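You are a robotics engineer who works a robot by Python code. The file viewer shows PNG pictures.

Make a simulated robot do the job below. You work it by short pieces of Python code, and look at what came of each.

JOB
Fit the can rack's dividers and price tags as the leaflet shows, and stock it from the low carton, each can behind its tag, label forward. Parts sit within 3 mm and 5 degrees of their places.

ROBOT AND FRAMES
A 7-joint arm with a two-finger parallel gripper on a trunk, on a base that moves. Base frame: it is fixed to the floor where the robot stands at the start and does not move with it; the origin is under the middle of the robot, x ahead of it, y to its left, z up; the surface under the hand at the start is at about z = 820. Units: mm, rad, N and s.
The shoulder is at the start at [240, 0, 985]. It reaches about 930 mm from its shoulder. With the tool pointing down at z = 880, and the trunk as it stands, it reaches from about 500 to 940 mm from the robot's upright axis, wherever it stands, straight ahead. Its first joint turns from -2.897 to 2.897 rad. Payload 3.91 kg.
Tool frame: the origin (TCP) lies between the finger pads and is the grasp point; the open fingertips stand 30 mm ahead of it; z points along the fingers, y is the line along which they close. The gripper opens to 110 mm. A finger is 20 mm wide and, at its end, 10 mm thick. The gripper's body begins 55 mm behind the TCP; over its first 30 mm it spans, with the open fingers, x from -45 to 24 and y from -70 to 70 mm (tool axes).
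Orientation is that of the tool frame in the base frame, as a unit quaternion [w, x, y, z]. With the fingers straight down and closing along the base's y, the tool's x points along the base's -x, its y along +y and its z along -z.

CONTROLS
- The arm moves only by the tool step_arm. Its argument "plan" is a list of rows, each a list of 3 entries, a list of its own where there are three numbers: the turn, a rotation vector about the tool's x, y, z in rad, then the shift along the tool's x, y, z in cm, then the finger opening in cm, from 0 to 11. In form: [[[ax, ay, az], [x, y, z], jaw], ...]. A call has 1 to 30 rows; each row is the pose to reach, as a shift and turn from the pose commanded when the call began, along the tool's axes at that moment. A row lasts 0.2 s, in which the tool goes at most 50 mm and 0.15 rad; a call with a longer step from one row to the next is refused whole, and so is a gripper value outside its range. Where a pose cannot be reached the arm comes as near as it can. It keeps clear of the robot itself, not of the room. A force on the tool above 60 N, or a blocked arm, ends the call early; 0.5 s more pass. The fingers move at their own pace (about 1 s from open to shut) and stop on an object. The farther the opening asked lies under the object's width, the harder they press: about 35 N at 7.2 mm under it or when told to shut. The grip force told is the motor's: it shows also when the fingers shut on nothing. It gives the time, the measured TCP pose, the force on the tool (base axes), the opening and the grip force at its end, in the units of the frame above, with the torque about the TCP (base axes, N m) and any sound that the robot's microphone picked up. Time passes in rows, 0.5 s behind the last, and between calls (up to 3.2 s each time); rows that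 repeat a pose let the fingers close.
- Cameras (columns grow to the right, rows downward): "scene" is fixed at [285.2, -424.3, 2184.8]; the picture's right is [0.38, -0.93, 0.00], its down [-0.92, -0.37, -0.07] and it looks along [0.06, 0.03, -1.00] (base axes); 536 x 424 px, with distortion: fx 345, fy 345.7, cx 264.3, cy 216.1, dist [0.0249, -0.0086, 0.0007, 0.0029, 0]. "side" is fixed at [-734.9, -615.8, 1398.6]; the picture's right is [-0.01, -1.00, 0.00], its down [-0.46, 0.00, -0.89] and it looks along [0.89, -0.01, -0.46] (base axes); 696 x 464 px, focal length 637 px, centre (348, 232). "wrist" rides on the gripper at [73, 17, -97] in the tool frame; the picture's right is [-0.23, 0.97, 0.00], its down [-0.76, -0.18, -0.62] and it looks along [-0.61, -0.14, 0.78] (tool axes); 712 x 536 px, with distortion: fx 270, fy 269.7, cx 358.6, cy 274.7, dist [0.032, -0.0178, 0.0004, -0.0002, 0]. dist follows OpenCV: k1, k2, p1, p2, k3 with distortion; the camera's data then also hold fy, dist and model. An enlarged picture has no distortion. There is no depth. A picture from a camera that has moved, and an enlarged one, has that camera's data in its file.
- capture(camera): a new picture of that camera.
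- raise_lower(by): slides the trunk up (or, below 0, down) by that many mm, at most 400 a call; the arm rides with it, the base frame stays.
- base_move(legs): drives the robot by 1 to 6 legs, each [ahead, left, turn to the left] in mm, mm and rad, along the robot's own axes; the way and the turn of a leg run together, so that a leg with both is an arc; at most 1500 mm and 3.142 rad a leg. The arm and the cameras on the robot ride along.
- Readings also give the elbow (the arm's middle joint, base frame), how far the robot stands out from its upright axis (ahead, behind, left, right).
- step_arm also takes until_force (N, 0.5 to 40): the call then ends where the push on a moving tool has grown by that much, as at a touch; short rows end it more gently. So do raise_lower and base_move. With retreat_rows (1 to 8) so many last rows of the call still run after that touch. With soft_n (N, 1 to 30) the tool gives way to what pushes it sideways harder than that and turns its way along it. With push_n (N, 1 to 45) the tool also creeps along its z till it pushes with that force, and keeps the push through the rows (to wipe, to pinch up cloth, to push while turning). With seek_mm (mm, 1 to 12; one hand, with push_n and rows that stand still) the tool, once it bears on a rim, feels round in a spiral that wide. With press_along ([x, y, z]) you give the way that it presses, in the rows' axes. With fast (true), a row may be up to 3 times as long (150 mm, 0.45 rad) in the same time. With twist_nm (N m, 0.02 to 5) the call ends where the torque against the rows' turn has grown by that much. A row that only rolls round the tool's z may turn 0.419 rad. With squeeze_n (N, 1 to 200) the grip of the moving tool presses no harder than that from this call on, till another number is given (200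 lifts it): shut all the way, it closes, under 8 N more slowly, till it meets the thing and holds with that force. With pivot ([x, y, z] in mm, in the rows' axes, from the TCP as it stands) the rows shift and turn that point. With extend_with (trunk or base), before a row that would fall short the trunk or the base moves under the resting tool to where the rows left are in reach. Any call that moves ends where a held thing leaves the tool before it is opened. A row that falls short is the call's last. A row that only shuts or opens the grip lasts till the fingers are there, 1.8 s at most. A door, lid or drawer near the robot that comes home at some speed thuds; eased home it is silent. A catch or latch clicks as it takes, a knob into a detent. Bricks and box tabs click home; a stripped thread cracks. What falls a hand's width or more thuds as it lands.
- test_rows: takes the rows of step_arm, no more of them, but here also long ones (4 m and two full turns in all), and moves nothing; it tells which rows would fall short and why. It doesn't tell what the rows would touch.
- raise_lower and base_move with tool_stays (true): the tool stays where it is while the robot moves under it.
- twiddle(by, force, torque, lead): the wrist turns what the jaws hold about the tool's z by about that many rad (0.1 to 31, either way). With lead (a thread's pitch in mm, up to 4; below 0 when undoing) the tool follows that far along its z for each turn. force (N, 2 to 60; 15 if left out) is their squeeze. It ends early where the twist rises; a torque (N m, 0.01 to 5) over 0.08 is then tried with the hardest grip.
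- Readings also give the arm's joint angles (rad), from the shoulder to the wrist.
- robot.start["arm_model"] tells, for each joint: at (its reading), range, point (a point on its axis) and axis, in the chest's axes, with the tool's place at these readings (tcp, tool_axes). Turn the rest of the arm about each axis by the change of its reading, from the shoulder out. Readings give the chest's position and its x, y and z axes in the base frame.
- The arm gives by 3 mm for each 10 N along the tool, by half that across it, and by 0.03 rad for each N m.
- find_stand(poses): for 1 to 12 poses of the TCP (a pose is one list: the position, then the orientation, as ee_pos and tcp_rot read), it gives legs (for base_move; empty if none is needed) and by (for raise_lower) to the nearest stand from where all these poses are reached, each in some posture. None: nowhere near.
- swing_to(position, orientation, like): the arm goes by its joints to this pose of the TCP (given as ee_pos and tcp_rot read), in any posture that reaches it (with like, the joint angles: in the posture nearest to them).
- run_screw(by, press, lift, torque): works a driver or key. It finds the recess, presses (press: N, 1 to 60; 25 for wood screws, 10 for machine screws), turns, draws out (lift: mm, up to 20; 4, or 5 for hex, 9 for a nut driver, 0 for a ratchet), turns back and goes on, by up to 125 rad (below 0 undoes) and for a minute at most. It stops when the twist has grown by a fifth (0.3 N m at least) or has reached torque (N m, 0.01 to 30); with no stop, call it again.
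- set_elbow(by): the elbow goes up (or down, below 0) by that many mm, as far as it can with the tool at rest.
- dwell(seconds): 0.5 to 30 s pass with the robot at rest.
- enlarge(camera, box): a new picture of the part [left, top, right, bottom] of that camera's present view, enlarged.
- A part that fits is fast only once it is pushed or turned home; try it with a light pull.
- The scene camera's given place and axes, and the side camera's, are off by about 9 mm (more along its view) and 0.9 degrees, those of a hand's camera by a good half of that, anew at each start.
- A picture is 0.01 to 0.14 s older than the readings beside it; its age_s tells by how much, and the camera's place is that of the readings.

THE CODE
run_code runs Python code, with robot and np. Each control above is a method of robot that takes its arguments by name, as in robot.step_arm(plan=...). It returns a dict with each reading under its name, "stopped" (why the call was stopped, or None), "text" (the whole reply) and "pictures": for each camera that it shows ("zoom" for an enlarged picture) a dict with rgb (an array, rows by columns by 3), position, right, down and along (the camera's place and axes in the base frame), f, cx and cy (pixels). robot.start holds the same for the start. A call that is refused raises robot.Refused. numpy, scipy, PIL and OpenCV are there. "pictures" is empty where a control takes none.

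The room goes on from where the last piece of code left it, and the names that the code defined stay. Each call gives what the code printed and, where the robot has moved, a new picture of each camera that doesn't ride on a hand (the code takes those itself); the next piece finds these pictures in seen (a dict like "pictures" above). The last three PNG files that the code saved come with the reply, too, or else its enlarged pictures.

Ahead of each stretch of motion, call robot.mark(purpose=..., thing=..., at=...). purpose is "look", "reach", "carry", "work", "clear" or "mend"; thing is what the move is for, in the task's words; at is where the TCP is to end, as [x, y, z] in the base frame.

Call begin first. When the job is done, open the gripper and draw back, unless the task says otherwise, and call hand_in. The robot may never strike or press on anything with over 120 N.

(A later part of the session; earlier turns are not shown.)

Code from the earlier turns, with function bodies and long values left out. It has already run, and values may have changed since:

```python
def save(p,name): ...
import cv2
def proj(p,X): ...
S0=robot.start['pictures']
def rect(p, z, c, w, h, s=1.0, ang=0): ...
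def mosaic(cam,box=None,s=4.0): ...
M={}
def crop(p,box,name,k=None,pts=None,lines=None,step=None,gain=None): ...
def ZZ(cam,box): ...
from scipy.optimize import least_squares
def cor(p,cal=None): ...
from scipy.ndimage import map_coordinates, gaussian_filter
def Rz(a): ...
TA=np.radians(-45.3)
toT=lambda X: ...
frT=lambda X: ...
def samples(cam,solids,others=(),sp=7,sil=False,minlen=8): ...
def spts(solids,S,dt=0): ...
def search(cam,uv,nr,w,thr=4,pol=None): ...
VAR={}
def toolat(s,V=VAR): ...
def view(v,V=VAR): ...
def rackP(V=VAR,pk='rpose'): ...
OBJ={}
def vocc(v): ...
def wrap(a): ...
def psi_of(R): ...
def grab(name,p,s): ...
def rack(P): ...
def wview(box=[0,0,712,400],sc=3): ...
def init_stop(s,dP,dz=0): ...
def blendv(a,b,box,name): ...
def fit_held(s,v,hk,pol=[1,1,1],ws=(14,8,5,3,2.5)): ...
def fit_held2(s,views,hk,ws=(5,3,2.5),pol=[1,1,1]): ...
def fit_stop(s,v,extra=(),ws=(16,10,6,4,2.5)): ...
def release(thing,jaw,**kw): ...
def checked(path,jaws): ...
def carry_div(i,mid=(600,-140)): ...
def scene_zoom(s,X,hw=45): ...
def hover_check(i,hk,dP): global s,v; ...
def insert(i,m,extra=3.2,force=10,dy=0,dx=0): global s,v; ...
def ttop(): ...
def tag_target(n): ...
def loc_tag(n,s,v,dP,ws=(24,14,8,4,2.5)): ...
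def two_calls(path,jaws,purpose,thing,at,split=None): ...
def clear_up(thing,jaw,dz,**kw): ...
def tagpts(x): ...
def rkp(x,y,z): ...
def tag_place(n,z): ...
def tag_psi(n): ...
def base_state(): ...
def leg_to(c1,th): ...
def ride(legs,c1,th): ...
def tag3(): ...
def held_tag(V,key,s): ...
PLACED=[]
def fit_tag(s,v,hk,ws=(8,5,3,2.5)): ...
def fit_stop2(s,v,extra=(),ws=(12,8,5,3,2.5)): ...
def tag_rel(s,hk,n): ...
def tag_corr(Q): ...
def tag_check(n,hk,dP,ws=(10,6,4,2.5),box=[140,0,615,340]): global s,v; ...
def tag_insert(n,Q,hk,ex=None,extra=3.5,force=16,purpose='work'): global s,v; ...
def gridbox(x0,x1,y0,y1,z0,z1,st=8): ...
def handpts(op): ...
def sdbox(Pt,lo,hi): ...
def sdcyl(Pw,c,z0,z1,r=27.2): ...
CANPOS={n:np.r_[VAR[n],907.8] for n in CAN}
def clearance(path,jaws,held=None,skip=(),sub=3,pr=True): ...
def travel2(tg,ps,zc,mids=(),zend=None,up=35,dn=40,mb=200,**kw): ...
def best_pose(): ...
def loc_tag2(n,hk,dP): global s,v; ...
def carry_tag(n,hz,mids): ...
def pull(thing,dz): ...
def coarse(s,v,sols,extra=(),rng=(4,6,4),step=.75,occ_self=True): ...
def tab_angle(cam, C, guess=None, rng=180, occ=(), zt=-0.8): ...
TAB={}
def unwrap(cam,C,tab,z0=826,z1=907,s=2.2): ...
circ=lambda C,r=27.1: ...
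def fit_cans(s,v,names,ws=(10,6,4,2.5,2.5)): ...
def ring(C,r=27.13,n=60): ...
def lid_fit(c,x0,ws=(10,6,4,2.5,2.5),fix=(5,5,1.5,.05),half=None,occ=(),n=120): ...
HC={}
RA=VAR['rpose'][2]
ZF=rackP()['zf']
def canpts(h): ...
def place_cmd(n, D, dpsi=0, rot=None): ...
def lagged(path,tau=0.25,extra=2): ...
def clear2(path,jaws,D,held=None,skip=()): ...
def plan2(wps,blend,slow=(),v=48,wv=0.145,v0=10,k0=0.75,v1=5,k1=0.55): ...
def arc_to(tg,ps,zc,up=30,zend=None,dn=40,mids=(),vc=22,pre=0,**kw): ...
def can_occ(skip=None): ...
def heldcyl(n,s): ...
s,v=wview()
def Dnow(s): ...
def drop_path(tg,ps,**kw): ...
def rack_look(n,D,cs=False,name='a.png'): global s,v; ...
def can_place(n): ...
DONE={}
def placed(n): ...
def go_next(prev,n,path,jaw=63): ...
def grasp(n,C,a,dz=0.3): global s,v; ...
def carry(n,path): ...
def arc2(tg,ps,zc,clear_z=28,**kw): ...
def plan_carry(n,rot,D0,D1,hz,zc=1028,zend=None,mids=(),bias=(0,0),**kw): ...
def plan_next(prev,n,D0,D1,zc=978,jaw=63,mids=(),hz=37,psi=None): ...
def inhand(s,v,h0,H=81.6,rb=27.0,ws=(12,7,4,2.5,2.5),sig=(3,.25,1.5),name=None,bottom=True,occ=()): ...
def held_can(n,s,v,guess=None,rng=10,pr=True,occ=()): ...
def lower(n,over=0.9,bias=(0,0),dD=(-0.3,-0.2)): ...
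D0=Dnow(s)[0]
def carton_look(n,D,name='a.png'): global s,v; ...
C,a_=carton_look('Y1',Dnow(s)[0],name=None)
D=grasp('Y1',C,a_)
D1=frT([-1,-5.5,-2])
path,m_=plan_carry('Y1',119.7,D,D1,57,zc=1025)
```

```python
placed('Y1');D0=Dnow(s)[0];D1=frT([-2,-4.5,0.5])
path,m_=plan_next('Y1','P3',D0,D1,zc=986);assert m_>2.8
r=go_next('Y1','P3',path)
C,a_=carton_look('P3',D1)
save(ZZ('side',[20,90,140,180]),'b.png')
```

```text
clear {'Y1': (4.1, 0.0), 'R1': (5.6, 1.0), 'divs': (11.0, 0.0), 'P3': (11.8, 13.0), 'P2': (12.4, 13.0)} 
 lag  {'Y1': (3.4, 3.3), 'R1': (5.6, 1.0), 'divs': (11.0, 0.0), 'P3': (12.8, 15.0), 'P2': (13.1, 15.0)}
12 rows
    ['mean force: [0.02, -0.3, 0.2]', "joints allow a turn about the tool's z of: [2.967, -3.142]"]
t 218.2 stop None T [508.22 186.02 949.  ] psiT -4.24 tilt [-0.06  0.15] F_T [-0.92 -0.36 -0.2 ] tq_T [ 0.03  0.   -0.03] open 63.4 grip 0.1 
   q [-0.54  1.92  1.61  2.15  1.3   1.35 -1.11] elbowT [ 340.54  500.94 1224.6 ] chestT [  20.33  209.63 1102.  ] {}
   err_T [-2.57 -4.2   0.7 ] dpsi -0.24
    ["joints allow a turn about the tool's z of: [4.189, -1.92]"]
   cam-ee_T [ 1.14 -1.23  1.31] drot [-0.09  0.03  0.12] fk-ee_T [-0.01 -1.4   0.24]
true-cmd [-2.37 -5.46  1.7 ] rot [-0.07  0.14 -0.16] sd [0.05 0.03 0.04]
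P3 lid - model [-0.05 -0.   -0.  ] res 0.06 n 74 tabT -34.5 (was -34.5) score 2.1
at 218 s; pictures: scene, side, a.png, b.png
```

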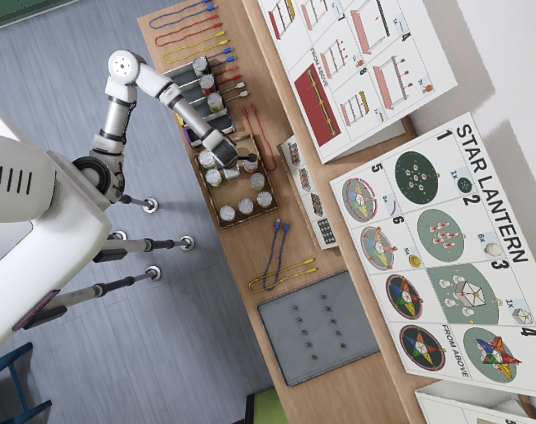

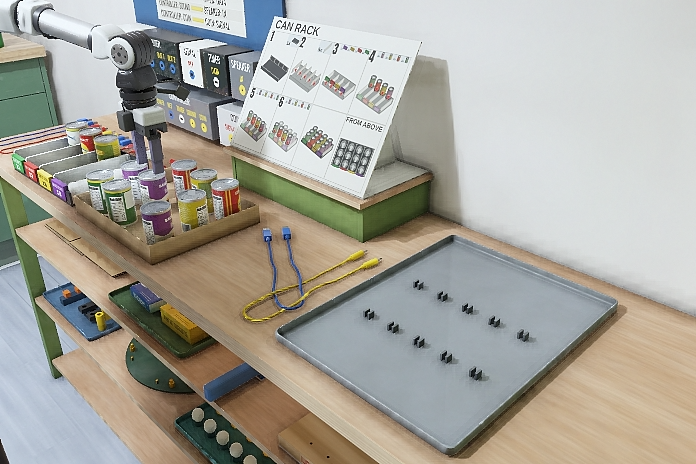

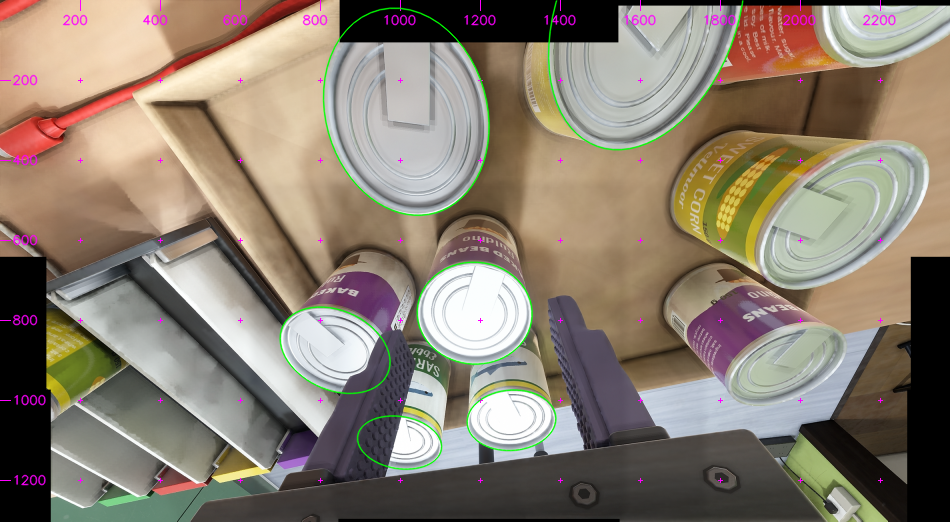

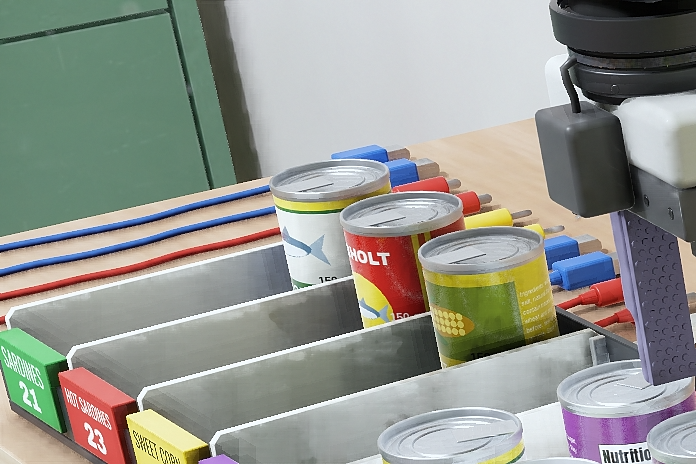

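```python
D=grasp('P3',C,a_)
if HC['P3']['sc']<2.6: HC['P3']['da']=wrap(a_-psi_of(toolat(s)[1]))
D1=frT([-2,-4.5,0])
path,m_=plan_carry('P3',-145.5,D,D1,57,zc=1022,zend=1015)
assert m_>4
r=carry('P3',path)
rack_look('P3',D1,cs=True,name='b.png')
```

```text
clear {'P2': (3.7, 4.0), 'P3': (4.2, 1.0), 'G2': (42.7, 4.0), 'R2': (42.8, 4.0), 'G1': (44.5, 4.0)} 
 lag  {'P3': (4.0, 2.0), 'P2': (5.4, 6.0), 'G2': (42.9, 6.0), 'R2': (43.0, 6.0), 'G1': (44.7, 6.0)}
t 220.4 stop None T [508.14 187.08 909.9 ] psiT -4.24 tilt [-0.06  0.15] F_T [ 0.64 -0.35  0.3 ] tq_T [-0.03  0.01  0.02] open 52.3 grip 27.4 
   q [-0.52  1.87  1.7   2.17  1.38  1.3  -1.13] elbowT [ 353.13  499.73 1204.2 ] chestT [  20.26  209.7  1102.  ] {}
   err_T [-2.97 -4.1   0.1 ] dpsi -0.24
    ["joints allow a turn about the tool's z of: [4.014, -1.92]"]
   cam-ee_T [ 0.37 -0.81  2.29] drot [0.05 0.06 0.11] fk-ee_T [-0.76 -0.47  0.29]
true-cmd [-2.81 -5.14  1.29] rot [ 0.12  0.12 -0.09] sd [0.03 0.03 0.06]
P3 in hand [0.88 0.07 2.63] res 0.10 n [50, 40] tab-psi -27.5 tabT -31.8 score 2.0 [-0.35  7.07  1.51]
21 rows to [548.39 388.9  970.78] psiT -149.8
clear {'P2': (5.4, 0.0), 'divs': (16.7, 21.0), 'Y1': (20.0, 21.0), 'R2': (21.0, 0.0), 'G2': (21.8, 4.0)} 
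 lag  {'P2': (5.4, 0.0), 'divs': (18.4, 23.0), 'Y1': (20.6, 23.0), 'R2': (20.9, 6.3), 'G2': (21.8, 5.0)}
t 225.0 stop None T [547.27 385.56 969.2 ] psiT -149.99 tilt [0.13 0.1 ] F_T [-0.21 -0.07 -2.5 ] tq_T [-0.01 -0.01  0.  ] open 52.2 grip 27.6 
   q [-0.9   1.64  1.43  1.96  1.45  1.67  1.94] elbowT [ 246.9   585.16 1134.8 ] chestT [  18.98  210.11 1103.3 ] {}
   err_T [-1.12 -3.35 -1.58] dpsi -0.22
    ["joints allow a turn about the tool's z of: [1.047, -5.061]"]
   cam-ee_T [-1.49 -0.85  1.18] drot [ 0.04 -0.08 -0.08] fk-ee_T [-2.24 -0.09 -0.37]
P3 in hand [0.94 0.07 2.66] res 0.08 n [50, 40] tab-psi -29.9 tabT -179.9 score 2.9 [0.01 6.85 1.85]
coarse [ 2.7   0.    0.   -2.    2.66  0.    0.   -3.  ] n 892
true-cmd [-1.84 -4.77 -1.32] rot [-0.05  0.09 -0.05] sd [0.21 0.24 0.23]
can - place (rack axes) [ 0.11 -0.3  55.65] tab err -0.0
at 225 s; pictures: scene, side, a.png, b.png
```

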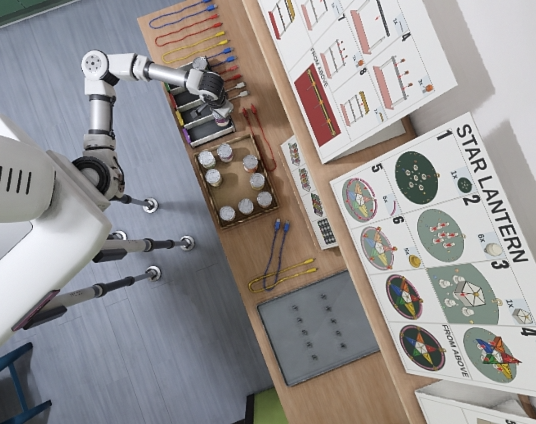

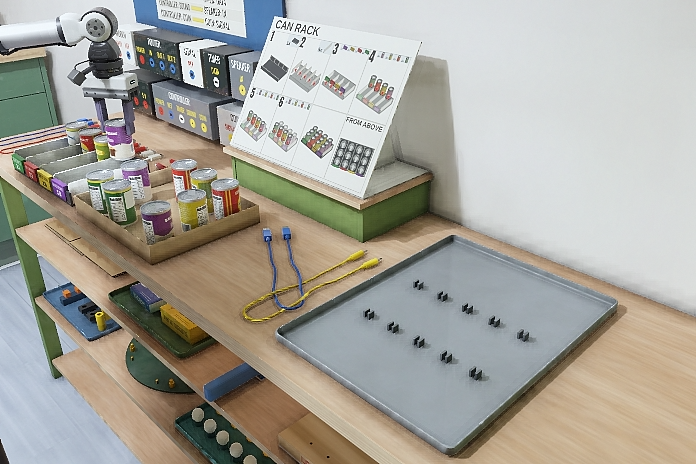

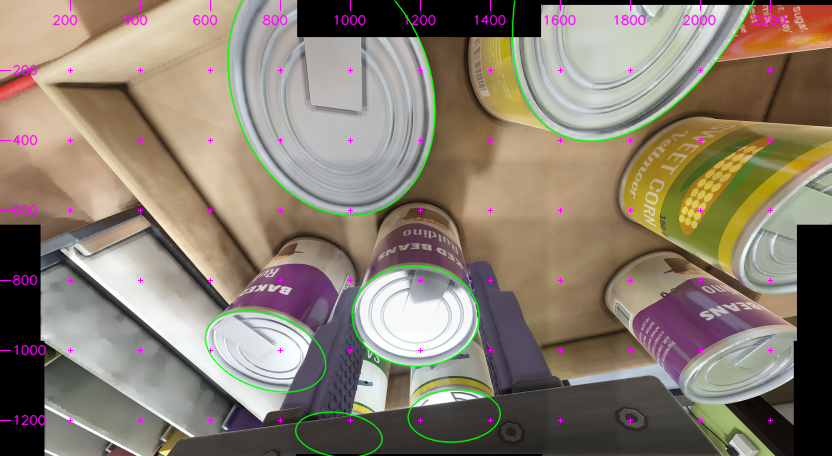

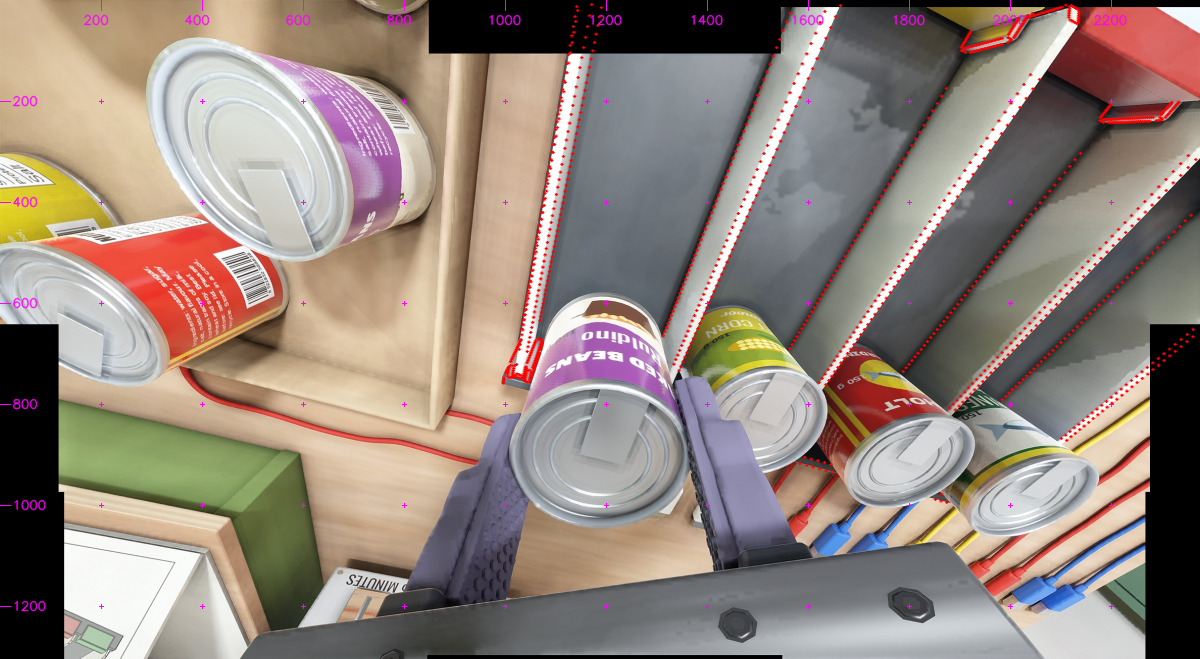

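```python
MEAS={}
def check_placed(s,v,held=None,names=None):
    c=view(v);occ=vocc(v)+([heldcyl(held,s)] if held else [])
    for m in (names or DONE):
        try:
            x,e,k=lid_fit(c,np.r_[CANPOS[m][:2],ZF+82.5,27.13],ws=(8,5,3,2.5),half='far',occ=occ,fix=(5,5,.02,.02))
        except Exception: continue
        if k<25: continue
        a,sc,ex,_=tab_angle(c,x[:3],RA+np.pi,8);d=((x[:3]-can_place(m))@Rz(RA))[:2];MEAS.setdefault(m,[]).append((s,d,np.degrees(wrap(a-RA-np.pi)),sc))
        print('  ',m,'off',d,'res %.2f n %d'%(e,k),'tab %.1f score %.1f'%(np.degrees(wrap(a-RA-np.pi)),sc))
check_placed(s,v,'P3')
r=lower('P3',dD=(-0.2,-0.2))
check_placed(s,v,'P3')
```

```text
G3 off [0.44 0.47] res 0.16 n 33 tab -0.5 score 3.4
   R1 off [0.58 0.71] res 0.09 n 65 tab -0.7 score 3.4
   Y1 off [ 1.05 -1.93] res 0.11 n 33 tab -0.1 score 3.3
move [  0.09   0.49 -56.55] turn 0.01
t 226.3 stop None T [545.28 386.68 914.  ] psiT -149.87 tilt [ 0.11 -0.02] F_T [0.14 1.13 1.7 ] tq_T [0.04 0.13 0.01] open 52.2 grip 27.4 
   q [-0.9   1.58  1.53  1.98  1.55  1.6   1.94] elbowT [ 243.84  588.47 1108.  ] chestT [  18.7   210.11 1103.5 ] {}
   err_T [-3.19 -2.72 -0.23] dpsi -0.12
    ["joints allow a turn about the tool's z of: [1.047, -4.887]"]
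   cam-ee_T [ 0.9  -0.93  1.6 ] drot [0.11 0.07 0.1 ] fk-ee_T [-0.5  -0.3   0.91]
P3 in hand [ 0.23 -0.08  3.26] res 0.24 n [50, 40] tab-psi -29.9 tabT -179.7 score 2.9 [0.12 6.88 2.1 ]
true-cmd [-2.53 -3.87 -0.31] rot [-0.    0.07 -0.06] sd [0.14 0.17 0.19]
can - place (rack axes) [ 0.22  1.32 -0.5 ] tab err 0.1
numpy/_core/fromnumeric.py:3860: RuntimeWarning: Mean of empty slice.
  return _methods._mean(a, axis=axis, dtype=dtype,
numpy/_core/_methods.py:144: RuntimeWarning: invalid value encountered in scalar divide
  ret = ret.dtype.type(ret / rcount)
at 226 s; pictures: scene, side, a.png
```

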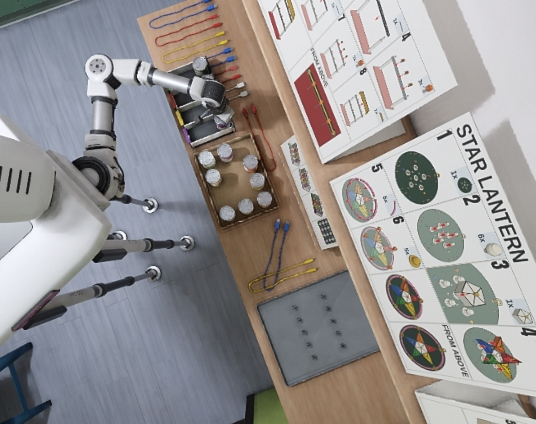

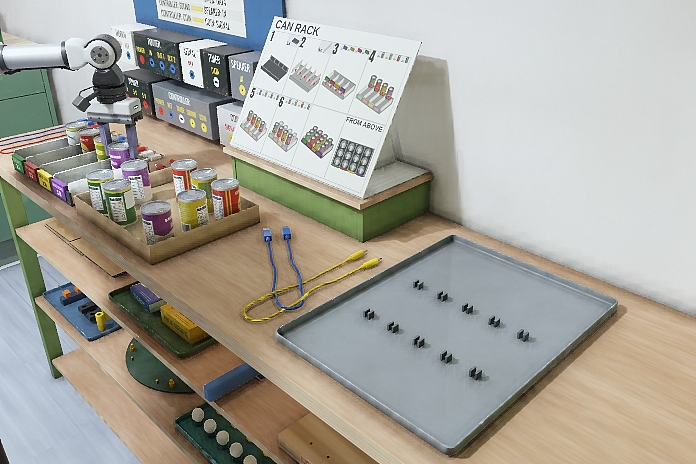

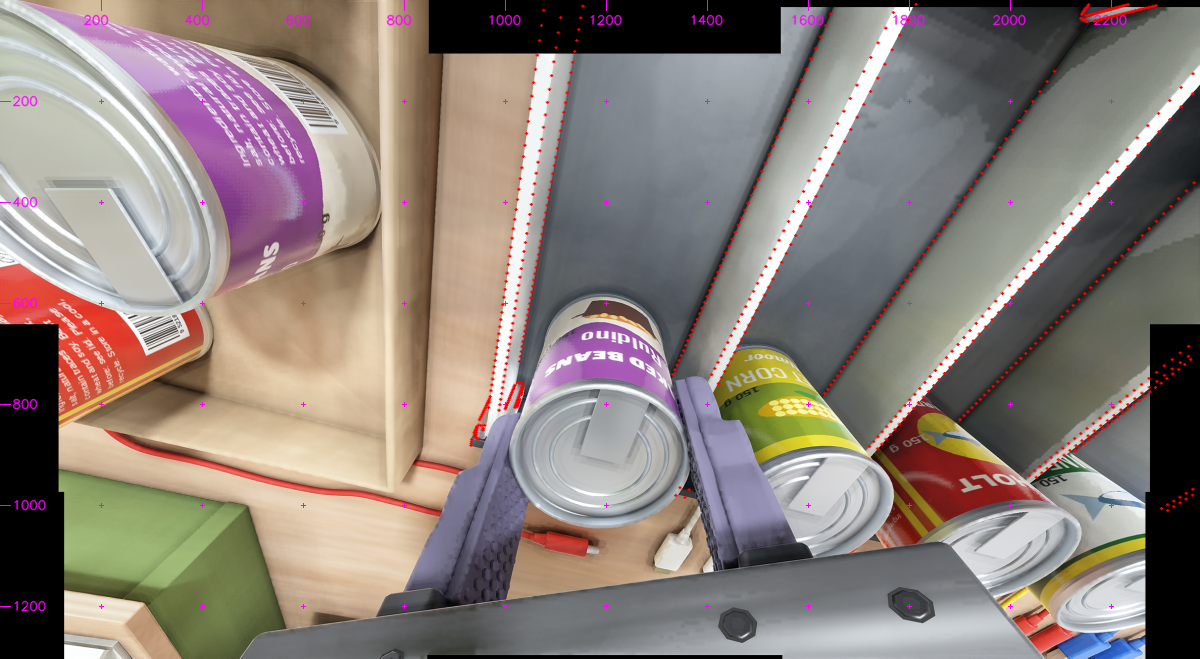

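```python
placed('P3');D0=Dnow(s)[0];D1=frT([-2.8,-4,0.5])
path,m_=plan_next('P3','Y2',D0,D1,zc=986);assert m_>2.8
r=go_next('P3','Y2',path)
C,a_=carton_look('Y2',D1)
u=proj(cor(dict(S0['scene'],cam='scene'),VAR),[rkp(x,y,z) for x in(-100,100) for y in(-165,165) for z in (828,912)]);RBOX=[int(u[:,0].min()-2),int(u[:,1].min()-2),int(u[:,0].max()+2),int(u[:,1].max()+2)];print(RBOX)
cs=grab('sc'+s,mosaic('scene',RBOX,6),s)
save(rect(cs,911,rkp(0,0,0),420,260,2.8,RA),'b.png')
```

```text
clear {'Y1': (3.8, 1.0), 'P3': (4.2, 0.0), 'Y2': (11.0, 14.0), 'divs': (11.4, 0.0), 'R3': (29.2, 14.0)} 
 lag  {'P3': (3.1, 3.3), 'Y1': (3.8, 1.0), 'divs': (11.4, 0.0), 'Y2': (12.1, 16.0), 'R3': (27.8, 14.3)}
13 rows
    ['mean force: [-0.17, 0.14, 1.11]', "joints allow a turn about the tool's z of: [1.047, -4.887]"]
t 230.1 stop None T [506.1   37.58 951.2 ] psiT -150.33 tilt [0.37 0.18] F_T [ 0.42 -0.14  0.1 ] tq_T [-0.02  0.01  0.01] open 63.1 grip 0.1 
   q [-0.12  1.72  1.52  2.    1.42  1.55  1.14] elbowT [ 440.31  393.06 1158.3 ] chestT [  20.82  210.26 1102.2 ] {}
   err_T [-2.74 -2.64  2.9 ] dpsi -0.33
    ["joints allow a turn about the tool's z of: [1.745, -4.189]"]
   cam-ee_T [-0.48 -0.71  2.08] drot [ 0.15 -0.08  0.04] fk-ee_T [ 0.1   0.29 -0.62]
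true-cmd [-2.98 -3.68  3.19] rot [ 0.06  0.06 -0.05] sd [0.08 0.07 0.05]
Y2 lid - model [-0.03  0.02 -0.  ] res 0.07 n 74 tabT 57.5 (was 57.5) score 2.8
[153, 44, 239, 152]
at 230 s; pictures: scene, side, a.png, b.png
```

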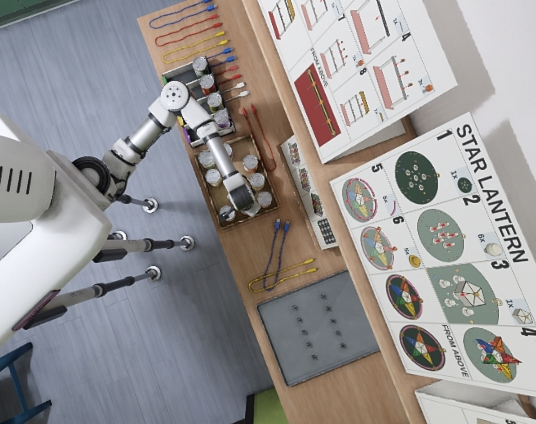

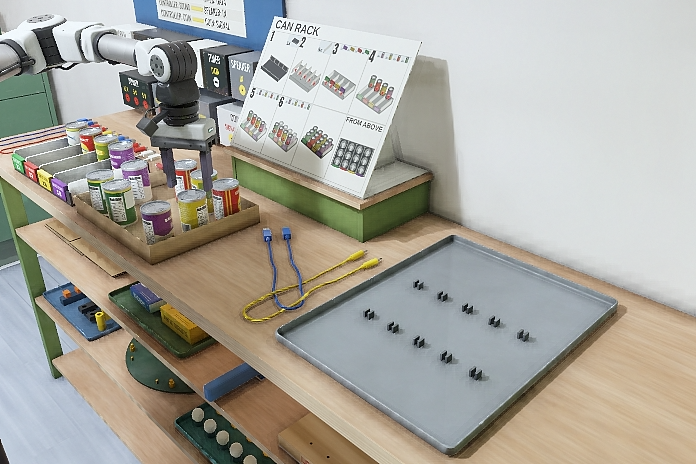

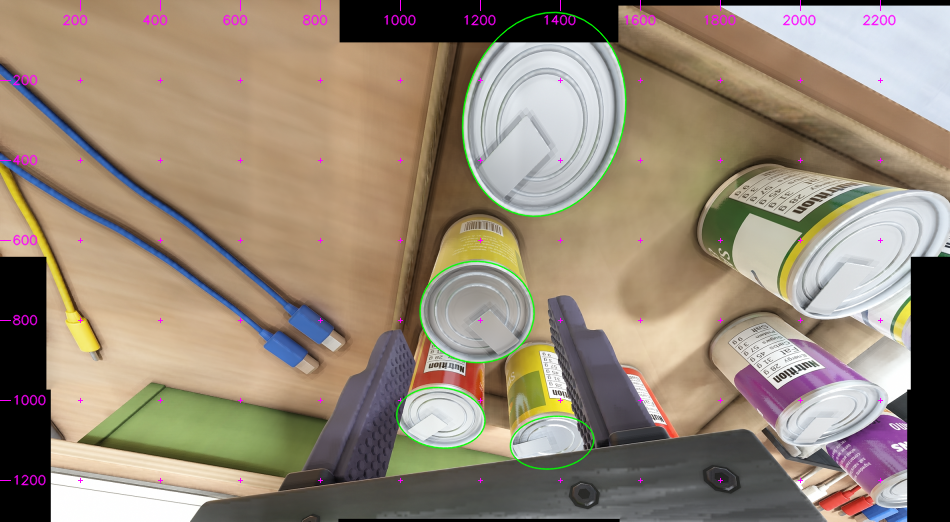

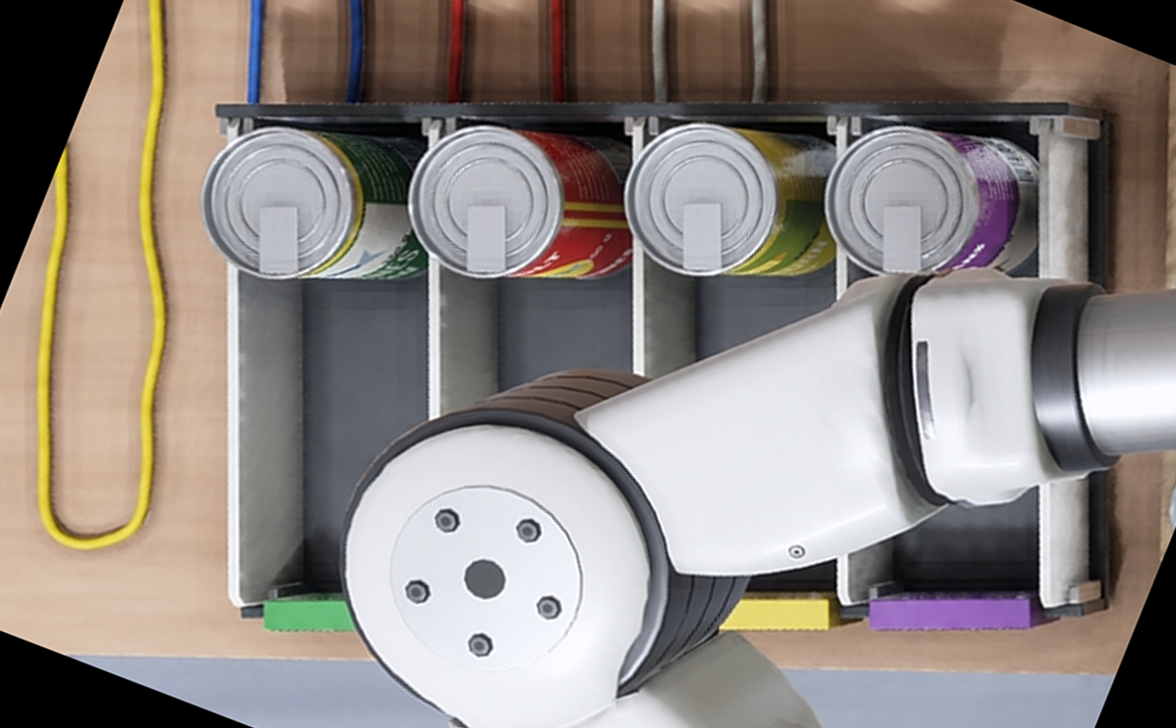

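```python
def scene_check(cs,names,occ=(),name='b.png',mask=None):
    # local shift of the rack in this picture, from its edges
    sols=OBJ['rack']['f'](VAR)+OBJ['divs']['f'](VAR);oc=can_occ()+PLACED+list(occ)
    S=samples(cs,sols,oc,sp=4,minlen=3);X=spts(sols,S);X2=spts(sols,S,.01);d=np.zeros(3)
    if mask is not None: ok0=mask((X-rkp(0,0,0))@Rz(RA));X=X[ok0];X2=X2[ok0]
    mv=lambda X,d:(X-rkp(0,0,0))@Rz(d[2]/150).T+rkp(0,0,0)+Rz(RA)@[d[0],d[1],0]
    for w in(4,2.5,2,1.5):
        uv=proj(cs,mv(X,d));tg=proj(cs,mv(X2,d))-uv;tg/=np.linalg.norm(tg,axis=1,keepdims=True);nr=np.c_[-tg[:,1],tg[:,0]]
        q,o,wt=search(cs,uv,nr,w,6)
        so=least_squares(lambda d:np.sum((proj(cs,mv(X[o],d))-q[o])*nr[o],1)*wt[o],d,loss='cauchy',f_scale=.5);d=so.x
    print('rack shift in this view',d,'n',o.sum(),'res %.2f'%np.median(np.abs(so.fun)))
    im=rect(cs,911,rkp(0,0,0),380,240,3.1,RA).copy();out={}
    for m in names:
        x,e,k=lid_fit(cs,np.r_[CANPOS[m][:2],ZF+82.5,27.13],ws=(5,3,2,1.5),fix=(5,5,.02,.02),half='far',occ=occ)
        x2,e2,k2=lid_fit(cs,x,ws=(2,1.5),fix=(5,5,.02,.02),occ=occ)
        a,sc,ex,_=tab_angle(cs,x2[:3],RA+np.pi,8);pl=mv(can_place(m)[None],d)[0]
        o1=((x[:3]-pl)@Rz(RA))[:2];o2=((x2[:3]-pl)@Rz(RA))[:2];out[m]=(o1,o2)
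        print('  ',m,'off far',o1,'all',o2,'res %.2f %.2f'%(e,e2),'tab %.1f score %.1f'%(np.degrees(wrap(a-RA-d[2]/150-np.pi)),sc))
        p=(pl-rkp(0,0,0))@Rz(RA);cv2.circle(im,(int((im.shape[1]/2-p[1]*3.1)*16),int((im.shape[0]/2-p[0]*3.1)*16)),int(27.13*3.1*16),(0,255,0),1,cv2.LINE_AA,4)
    save(im,name);return out
scene_check(cs,['G3','R1','Y1','P3'],mask=lambda p:(p[:,0]>35)|(p[:,1]>100)|((p[:,1]>-20)&(p[:,0]>5)));
```

```text
rack shift in this view [ 0.32 -0.5   0.27] n 551 res 0.32
   G3 off far [-0.48 -1.43] all [-0.42 -1.48] res 0.30 0.30 tab 0.4 score 2.7
   R1 off far [-0.18  0.36] all [-0.21  0.42] res 0.06 0.10 tab -0.2 score 2.6
   Y1 off far [ 0.48 -2.2 ] all [ 0.47 -2.08] res 0.06 0.16 tab 0.4 score 2.7
   P3 off far [-0.65  0.66] all [-0.57  0.57] res 0.09 0.18 tab -0.3 score 2.5
at 230 s; pictures: b.png
```

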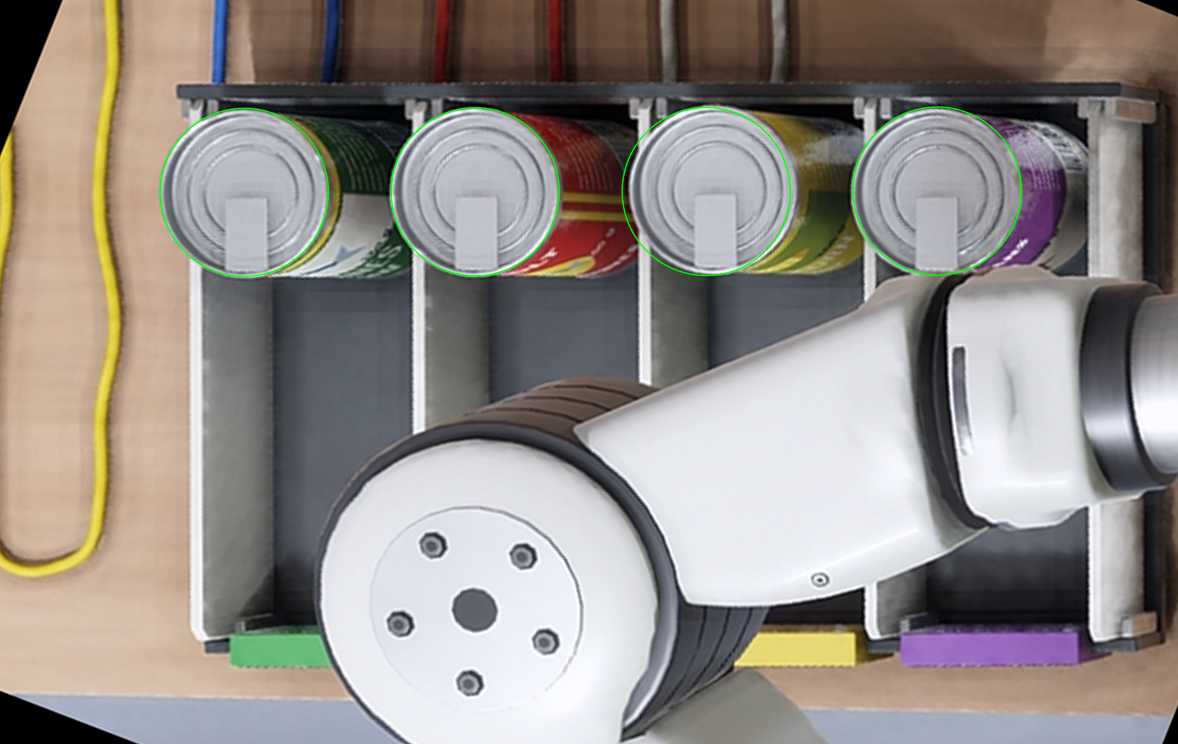

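```python
lf=ZZ('side',[300,118,404,188]);print(lf['rgb'].shape,lf['f'])
ims=[ZZ('side',[300,118,404,188])['rgb'].astype(np.float32) for _ in range(6)];lf['rgb']=np.mean(ims,0).astype(np.uint8);lf=cor(lf,VAR)
print([ (k,toT(VAR[k])) for k in VAR if k.startswith('p_lf')])
crop(lf,[150,80,560,420],'a.png');
print([k for k in M.keys()])
```

```text
(464, 696, 3) 4225.1
[('p_lfA', array([ 724.38, -207.45,  947.26])), ('p_lfB', array([ 725.91, -117.43,  947.17])), ('p_lfC', array([ 751.15, -208.44,  994.83])), ('p_lfD', array([ 752.69, -118.22,  994.93]))]
['scene0', 'side0', 'w0', 'w0a', 'w0b', 'w1', 'side1', 'scene1', 'w2', 'side2', 'w3', 'side3', 'w4', 'w5', 'w6', 'w7', 'w8', 'w9', 'scene9', 'w10', 'scene10', 'w11', 'w12', 'scene12', 'w13', 'scene13', 'w14', 'w15', 'scene15', 'w16', 'scene16', 'w17', 'w18', 'scene18', 'w19', 'scene19', 'w20', 'w21', 'w22', 'w23', 'w24', 'w25', 'w26', 'w27', 'w28', 'w29', 'w30', 'w31', 'w32', 'w33', 'w34', 'w35', 'w36', 'w37', 'w38', 'w39', 'w40', 'w41', 'w42', 'w43', 'w44', 'w45', 'w46', 'w47', 'w48', 'w49', 'w50', 'w51', 'w52', 'w53', 'w54', 'sc54']
at 230 s; pictures: a.png
```

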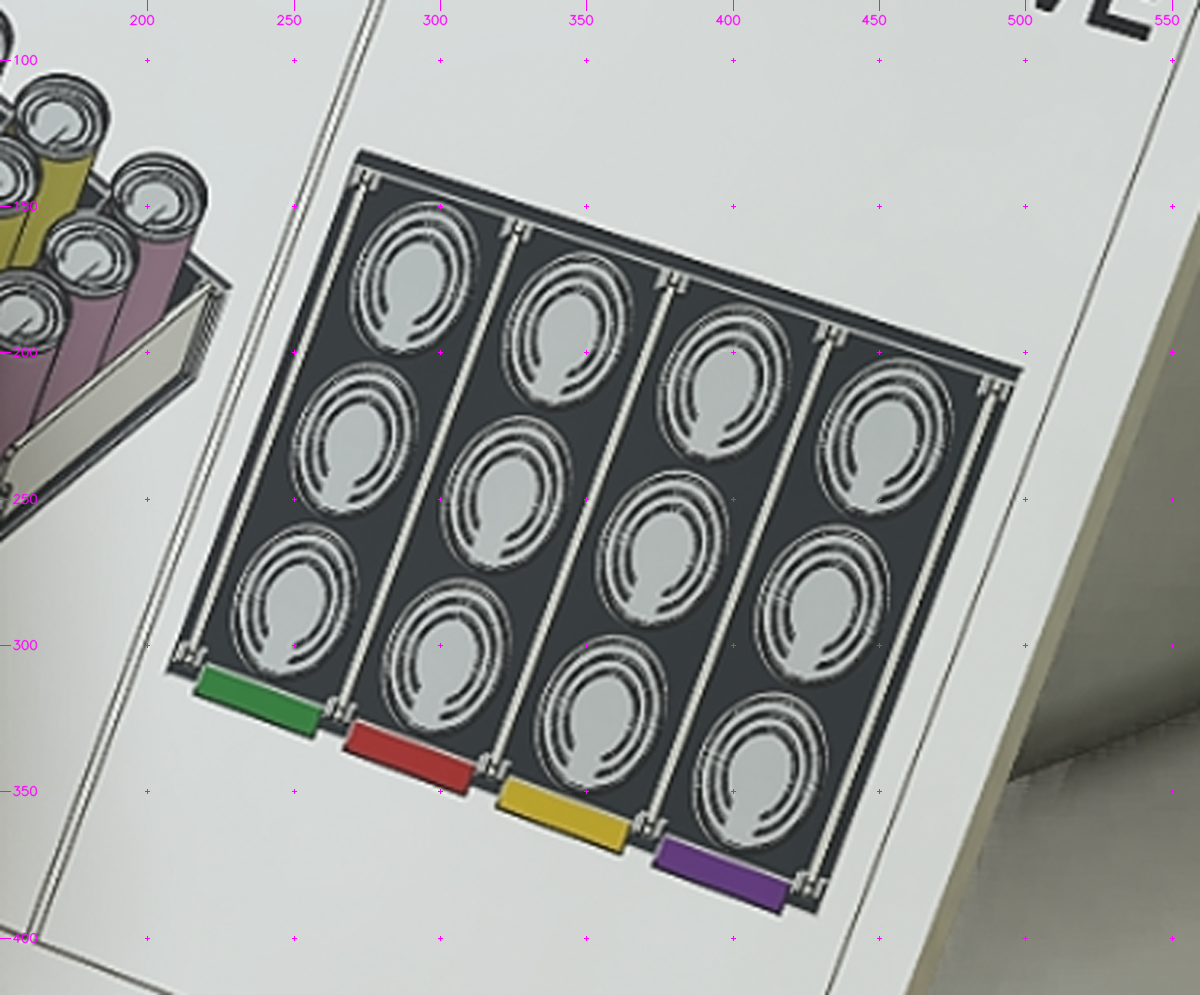

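```python
k=min(1200/410,1000/340)
pp=np.array([[414,278],[568,329],[724,382],[885,437],[354,438],[507,492],[662,547],[822,604],[294,599],[446,654],[601,711],[760,770]],float)
uv=(pp+.5)/k-.5+[150,80];XY=np.array([[(j-1.5)*74.5,(i-1)*58] for i in range(3) for j in range(4)],float)
sc=4;W,Hh=int(340*sc),int(230*sc)
def rectH(Hm):
    jj,ii=np.meshgrid(np.arange(W),np.arange(Hh));Pp=np.stack([(jj-W/2)/sc,(ii-Hh/2)/sc],-1).astype(np.float32)
    u=cv2.perspectiveTransform(Pp.reshape(1,-1,2),Hm).reshape(Hh,W,2);return cv2.remap(lf['rgb'],u[...,0],u[...,1],cv2.INTER_CUBIC)
for it in range(3):
    Hm,_=cv2.findHomography(XY,uv);im=rectH(Hm);g=gaussian_filter(im.astype(float).mean(2),1.5);new=[];rad=[]
    for x,y in XY:
        a=np.radians(np.arange(0,360,5.));r_=np.arange(22,31,.1)
        pr=map_coordinates(g,[(y+np.sin(a)[:,None]*r_)*sc+Hh/2,(x+np.cos(a)[:,None]*r_)*sc+W/2],order=1)
        # dark ring between rim and first bead, and the outer edge
        r2=np.arange(13,25,.1);pr2=map_coordinates(g,[(y+np.sin(a)[:,None]*r2)*sc+Hh/2,(x+np.cos(a)[:,None]*r2)*sc+W/2],order=1)
        rr=r_[np.argmin(np.gradient(pr,axis=1)[:,25:62],1)+25]
        so=least_squares(lambda p:p[0]+p[1]*np.cos(a)+p[2]*np.sin(a)+p[3]*np.cos(2*a)-rr,[26,0,0,0],loss='cauchy',f_scale=.3);new.append([x+so.x[1],y+so.x[2]]);rad.append(so.x[[0,3]])
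    uv=cv2.perspectiveTransform(np.array(new)[None].astype(np.float32),Hm)[0].astype(float)
print(np.array(new)-XY,np.mean(rad,0))
ys=(np.arange(Hh)-Hh/2)/sc
import matplotlib;matplotlib.use('Agg');import matplotlib.pyplot as plt
fig,ax=plt.subplots(2,1,figsize=(12,8))
cols=lambda off,hw:np.concatenate([np.arange(int(W/2+(x+off-hw)*sc),int(W/2+(x+off+hw)*sc)) for x in XY[:4,0]])
for a_x,(l,h) in zip(ax,((-102,-70),(70,104))):
    for off,hw,lab in((0,2,'centre'),(-22,3,'left'),(22,3,'right'),(-37.25,.7,'div'),(33,.7,'rib')): a_x.plot(ys,im[:,cols(off,hw)].astype(float).mean((1,2)),label=lab)
    a_x.set_xlim(l,h);a_x.set_xticks(np.arange(l,h,1));a_x.grid();a_x.legend()
plt.tight_layout();plt.savefig('b.png');save(im,'a.png');print(rackP())
```

```text
[[-0.17  0.04]
 [ 0.13  0.13]
 [ 0.14  0.12]
 [-0.1   0.16]
 [ 0.29 -0.21]
 [ 0.9  -0.4 ]
 [ 0.6  -0.32]
 [ 0.43 -0.56]
 [ 0.48 -0.  ]
 [-0.25  0.27]
 [-0.23  0.45]
 [-0.36  0.14]] [25.57 -0.35]
Traceback (most recent call last):
  File "code124", line 20, in <module>
    import matplotlib;matplotlib.use('Agg');import matplotlib.pyplot as plt
    ^^^^^^^^^^^^^^^^^
ModuleNotFoundError: No module named 'matplotlib'
at 230 s; pictures: none, as the robot has not moved
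```

```python
cols=lambda off,hw:np.concatenate([np.arange(int(W/2+(x+off-hw)*sc),int(W/2+(x+off+hw)*sc)) for x in XY[:4,0]])
pr={lab:im[:,cols(off,hw)].astype(float).mean((1,2)) for off,hw,lab in((0,2,'centre'),(-22,3,'left'),(22,3,'right'),(-37.25,.7,'div'),(33,.7,'rib'))}
for l,h in((-100,-76),(76,104)):
    print('   y  ',list(pr))
    for y in np.arange(l,h,1.): i=int(round(y*sc+Hh/2));print(y,[int(p[i]) for p in pr.values()])
im2=im.copy()
for y in(-95.3,-90.45,90.45,95.3): cv2.line(im2,(0,int(y*sc+Hh/2)),(W,int(y*sc+Hh/2)),(255,0,0),1)
save(im2,'a.png');print(rackP())
```

```text
y   ['centre', 'left', 'right', 'div', 'rib']
-100.0 [212, 213, 213, 213, 212]
-99.0 [213, 213, 213, 214, 212]
-98.0 [213, 213, 213, 214, 212]
-97.0 [213, 213, 213, 214, 212]
-96.0 [213, 213, 213, 213, 212]
-95.0 [212, 212, 212, 213, 212]
-94.0 [213, 214, 213, 216, 212]
-93.0 [229, 228, 227, 229, 226]
-92.0 [186, 186, 195, 177, 197]
-91.0 [61, 52, 61, 56, 65]
-90.0 [46, 48, 46, 47, 43]
-89.0 [64, 64, 64, 65, 64]
-88.0 [52, 51, 51, 53, 50]
-87.0 [87, 95, 87, 88, 81]
-86.0 [169, 163, 163, 186, 170]
-85.0 [83, 86, 93, 201, 172]
-84.0 [43, 48, 48, 190, 145]
-83.0 [132, 60, 60, 187, 149]
-82.0 [128, 61, 61, 84, 161]
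-81.0 [79, 60, 60, 99, 156]
-80.0 [102, 60, 60, 211, 105]
-79.0 [180, 60, 60, 221, 42]
-78.0 [191, 59, 59, 193, 40]
-77.0 [114, 58, 59, 209, 51]
   y   ['centre', 'left', 'right', 'div', 'rib']
76.0 [181, 78, 72, 177, 59]
77.0 [181, 75, 62, 177, 60]
78.0 [181, 70, 56, 185, 58]
79.0 [181, 64, 54, 173, 60]
80.0 [181, 60, 57, 178, 60]
81.0 [184, 59, 59, 189, 59]
82.0 [188, 60, 60, 168, 55]
83.0 [159, 60, 60, 179, 54]
84.0 [116, 60, 60, 192, 75]
85.0 [67, 61, 60, 172, 135]
86.0 [54, 57, 56, 120, 174]
87.0 [53, 55, 54, 86, 178]
88.0 [106, 92, 114, 85, 172]
89.0 [151, 159, 155, 92, 174]
90.0 [124, 124, 116, 125, 157]
91.0 [94, 98, 96, 108, 117]
92.0 [98, 97, 97, 58, 82]
93.0 [99, 99, 99, 71, 52]
94.0 [99, 99, 99, 59, 47]
95.0 [99, 99, 99, 52, 55]
96.0 [99, 99, 98, 102, 103]
97.0 [101, 102, 100, 181, 164]
98.0 [101, 103, 103, 216, 181]
99.0 [70, 79, 65, 215, 162]
100.0 [84, 69, 89, 213, 187]
101.0 [174, 168, 191, 213, 217]
102.0 [226, 219, 221, 213, 217]
103.0 [214, 218, 216, 213, 213]
{'x': np.float64(695.1367617480901), 'y': np.float64(2.21511509028568), 'a': np.float64(-0.7887830840461806), 'p': np.float64(74.55), 'Li': np.float64(180.88524481859093), 'tw': np.float64(4.831030248451894), 'W': np.float64(312.4191005366198), 'zf': np.float64(828.4541327289444), 'zb': np.float64(870.2923394553357), 'zr': np.float64(853.7262199959606), 'dr': np.float64(6.78311903260628), 'tr': np.float64(3.5561300041599364), 'g': np.float64(4.292125688873028), 'z0': np.float64(822.6468680356028), 'dz': np.float64(0.3353222233712375)}
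at 230 s; pictures: a.png
```

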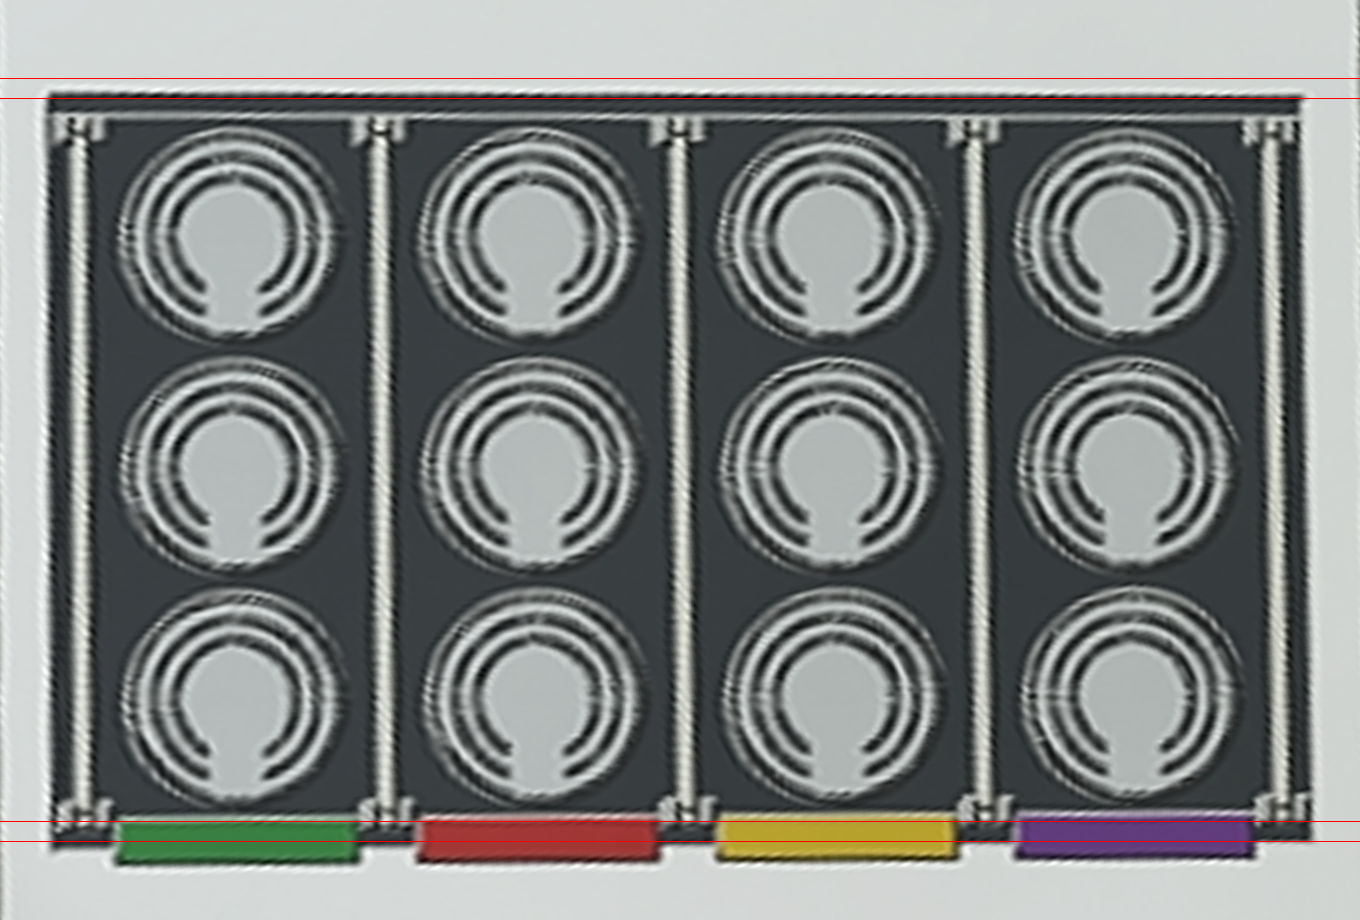

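```python
PC=np.array([VAR['p_lf'+k_] for k_ in 'ABCD'])
for k_ in M:
    try: c=view(k_)
    except Exception as e: continue
    d=(PC-c['position'])@np.array(c['along'])
    if d.min()<=0: continue
    u=proj(c,PC);H_,W_=c['rgb'].shape[:2]
    if (u>0).all() and (u[:,0]<W_).all() and (u[:,1]<H_).all(): print(k_,u.round(0).tolist(),'w %.0f h %.0f'%(np.linalg.norm(u[1]-u[0]),np.linalg.norm(u[2]-u[0])))
w=robot.capture(camera='wrist')['pictures']['wrist'];print(proj(cor(dict(w,cam='wrist'),VAR),PC));save(w,'a.png')
crop(lf,[190,120,510,400],'b.png',k=4);
```

```text
scene0 [[1174.0, 1448.0], [1119.0, 1309.0], [1233.0, 1433.0], [1175.0, 1289.0]] w 149 h 60
side0 [[2185.0, 1062.0], [1985.0, 988.0], [2248.0, 894.0], [2043.0, 827.0]] w 214 h 179
w0 [[317.0, 1139.0], [706.0, 1283.0], [135.0, 1328.0], [576.0, 1464.0]] w 415 h 262
side1 [[895.0, 553.0], [695.0, 479.0], [958.0, 385.0], [753.0, 318.0]] w 214 h 179
[[-13.91 406.85]
 [104.72 426.7 ]
 [-39.53 475.63]
 [ 71.21 504.02]]
at 230 s; pictures: a.png, b.png
```

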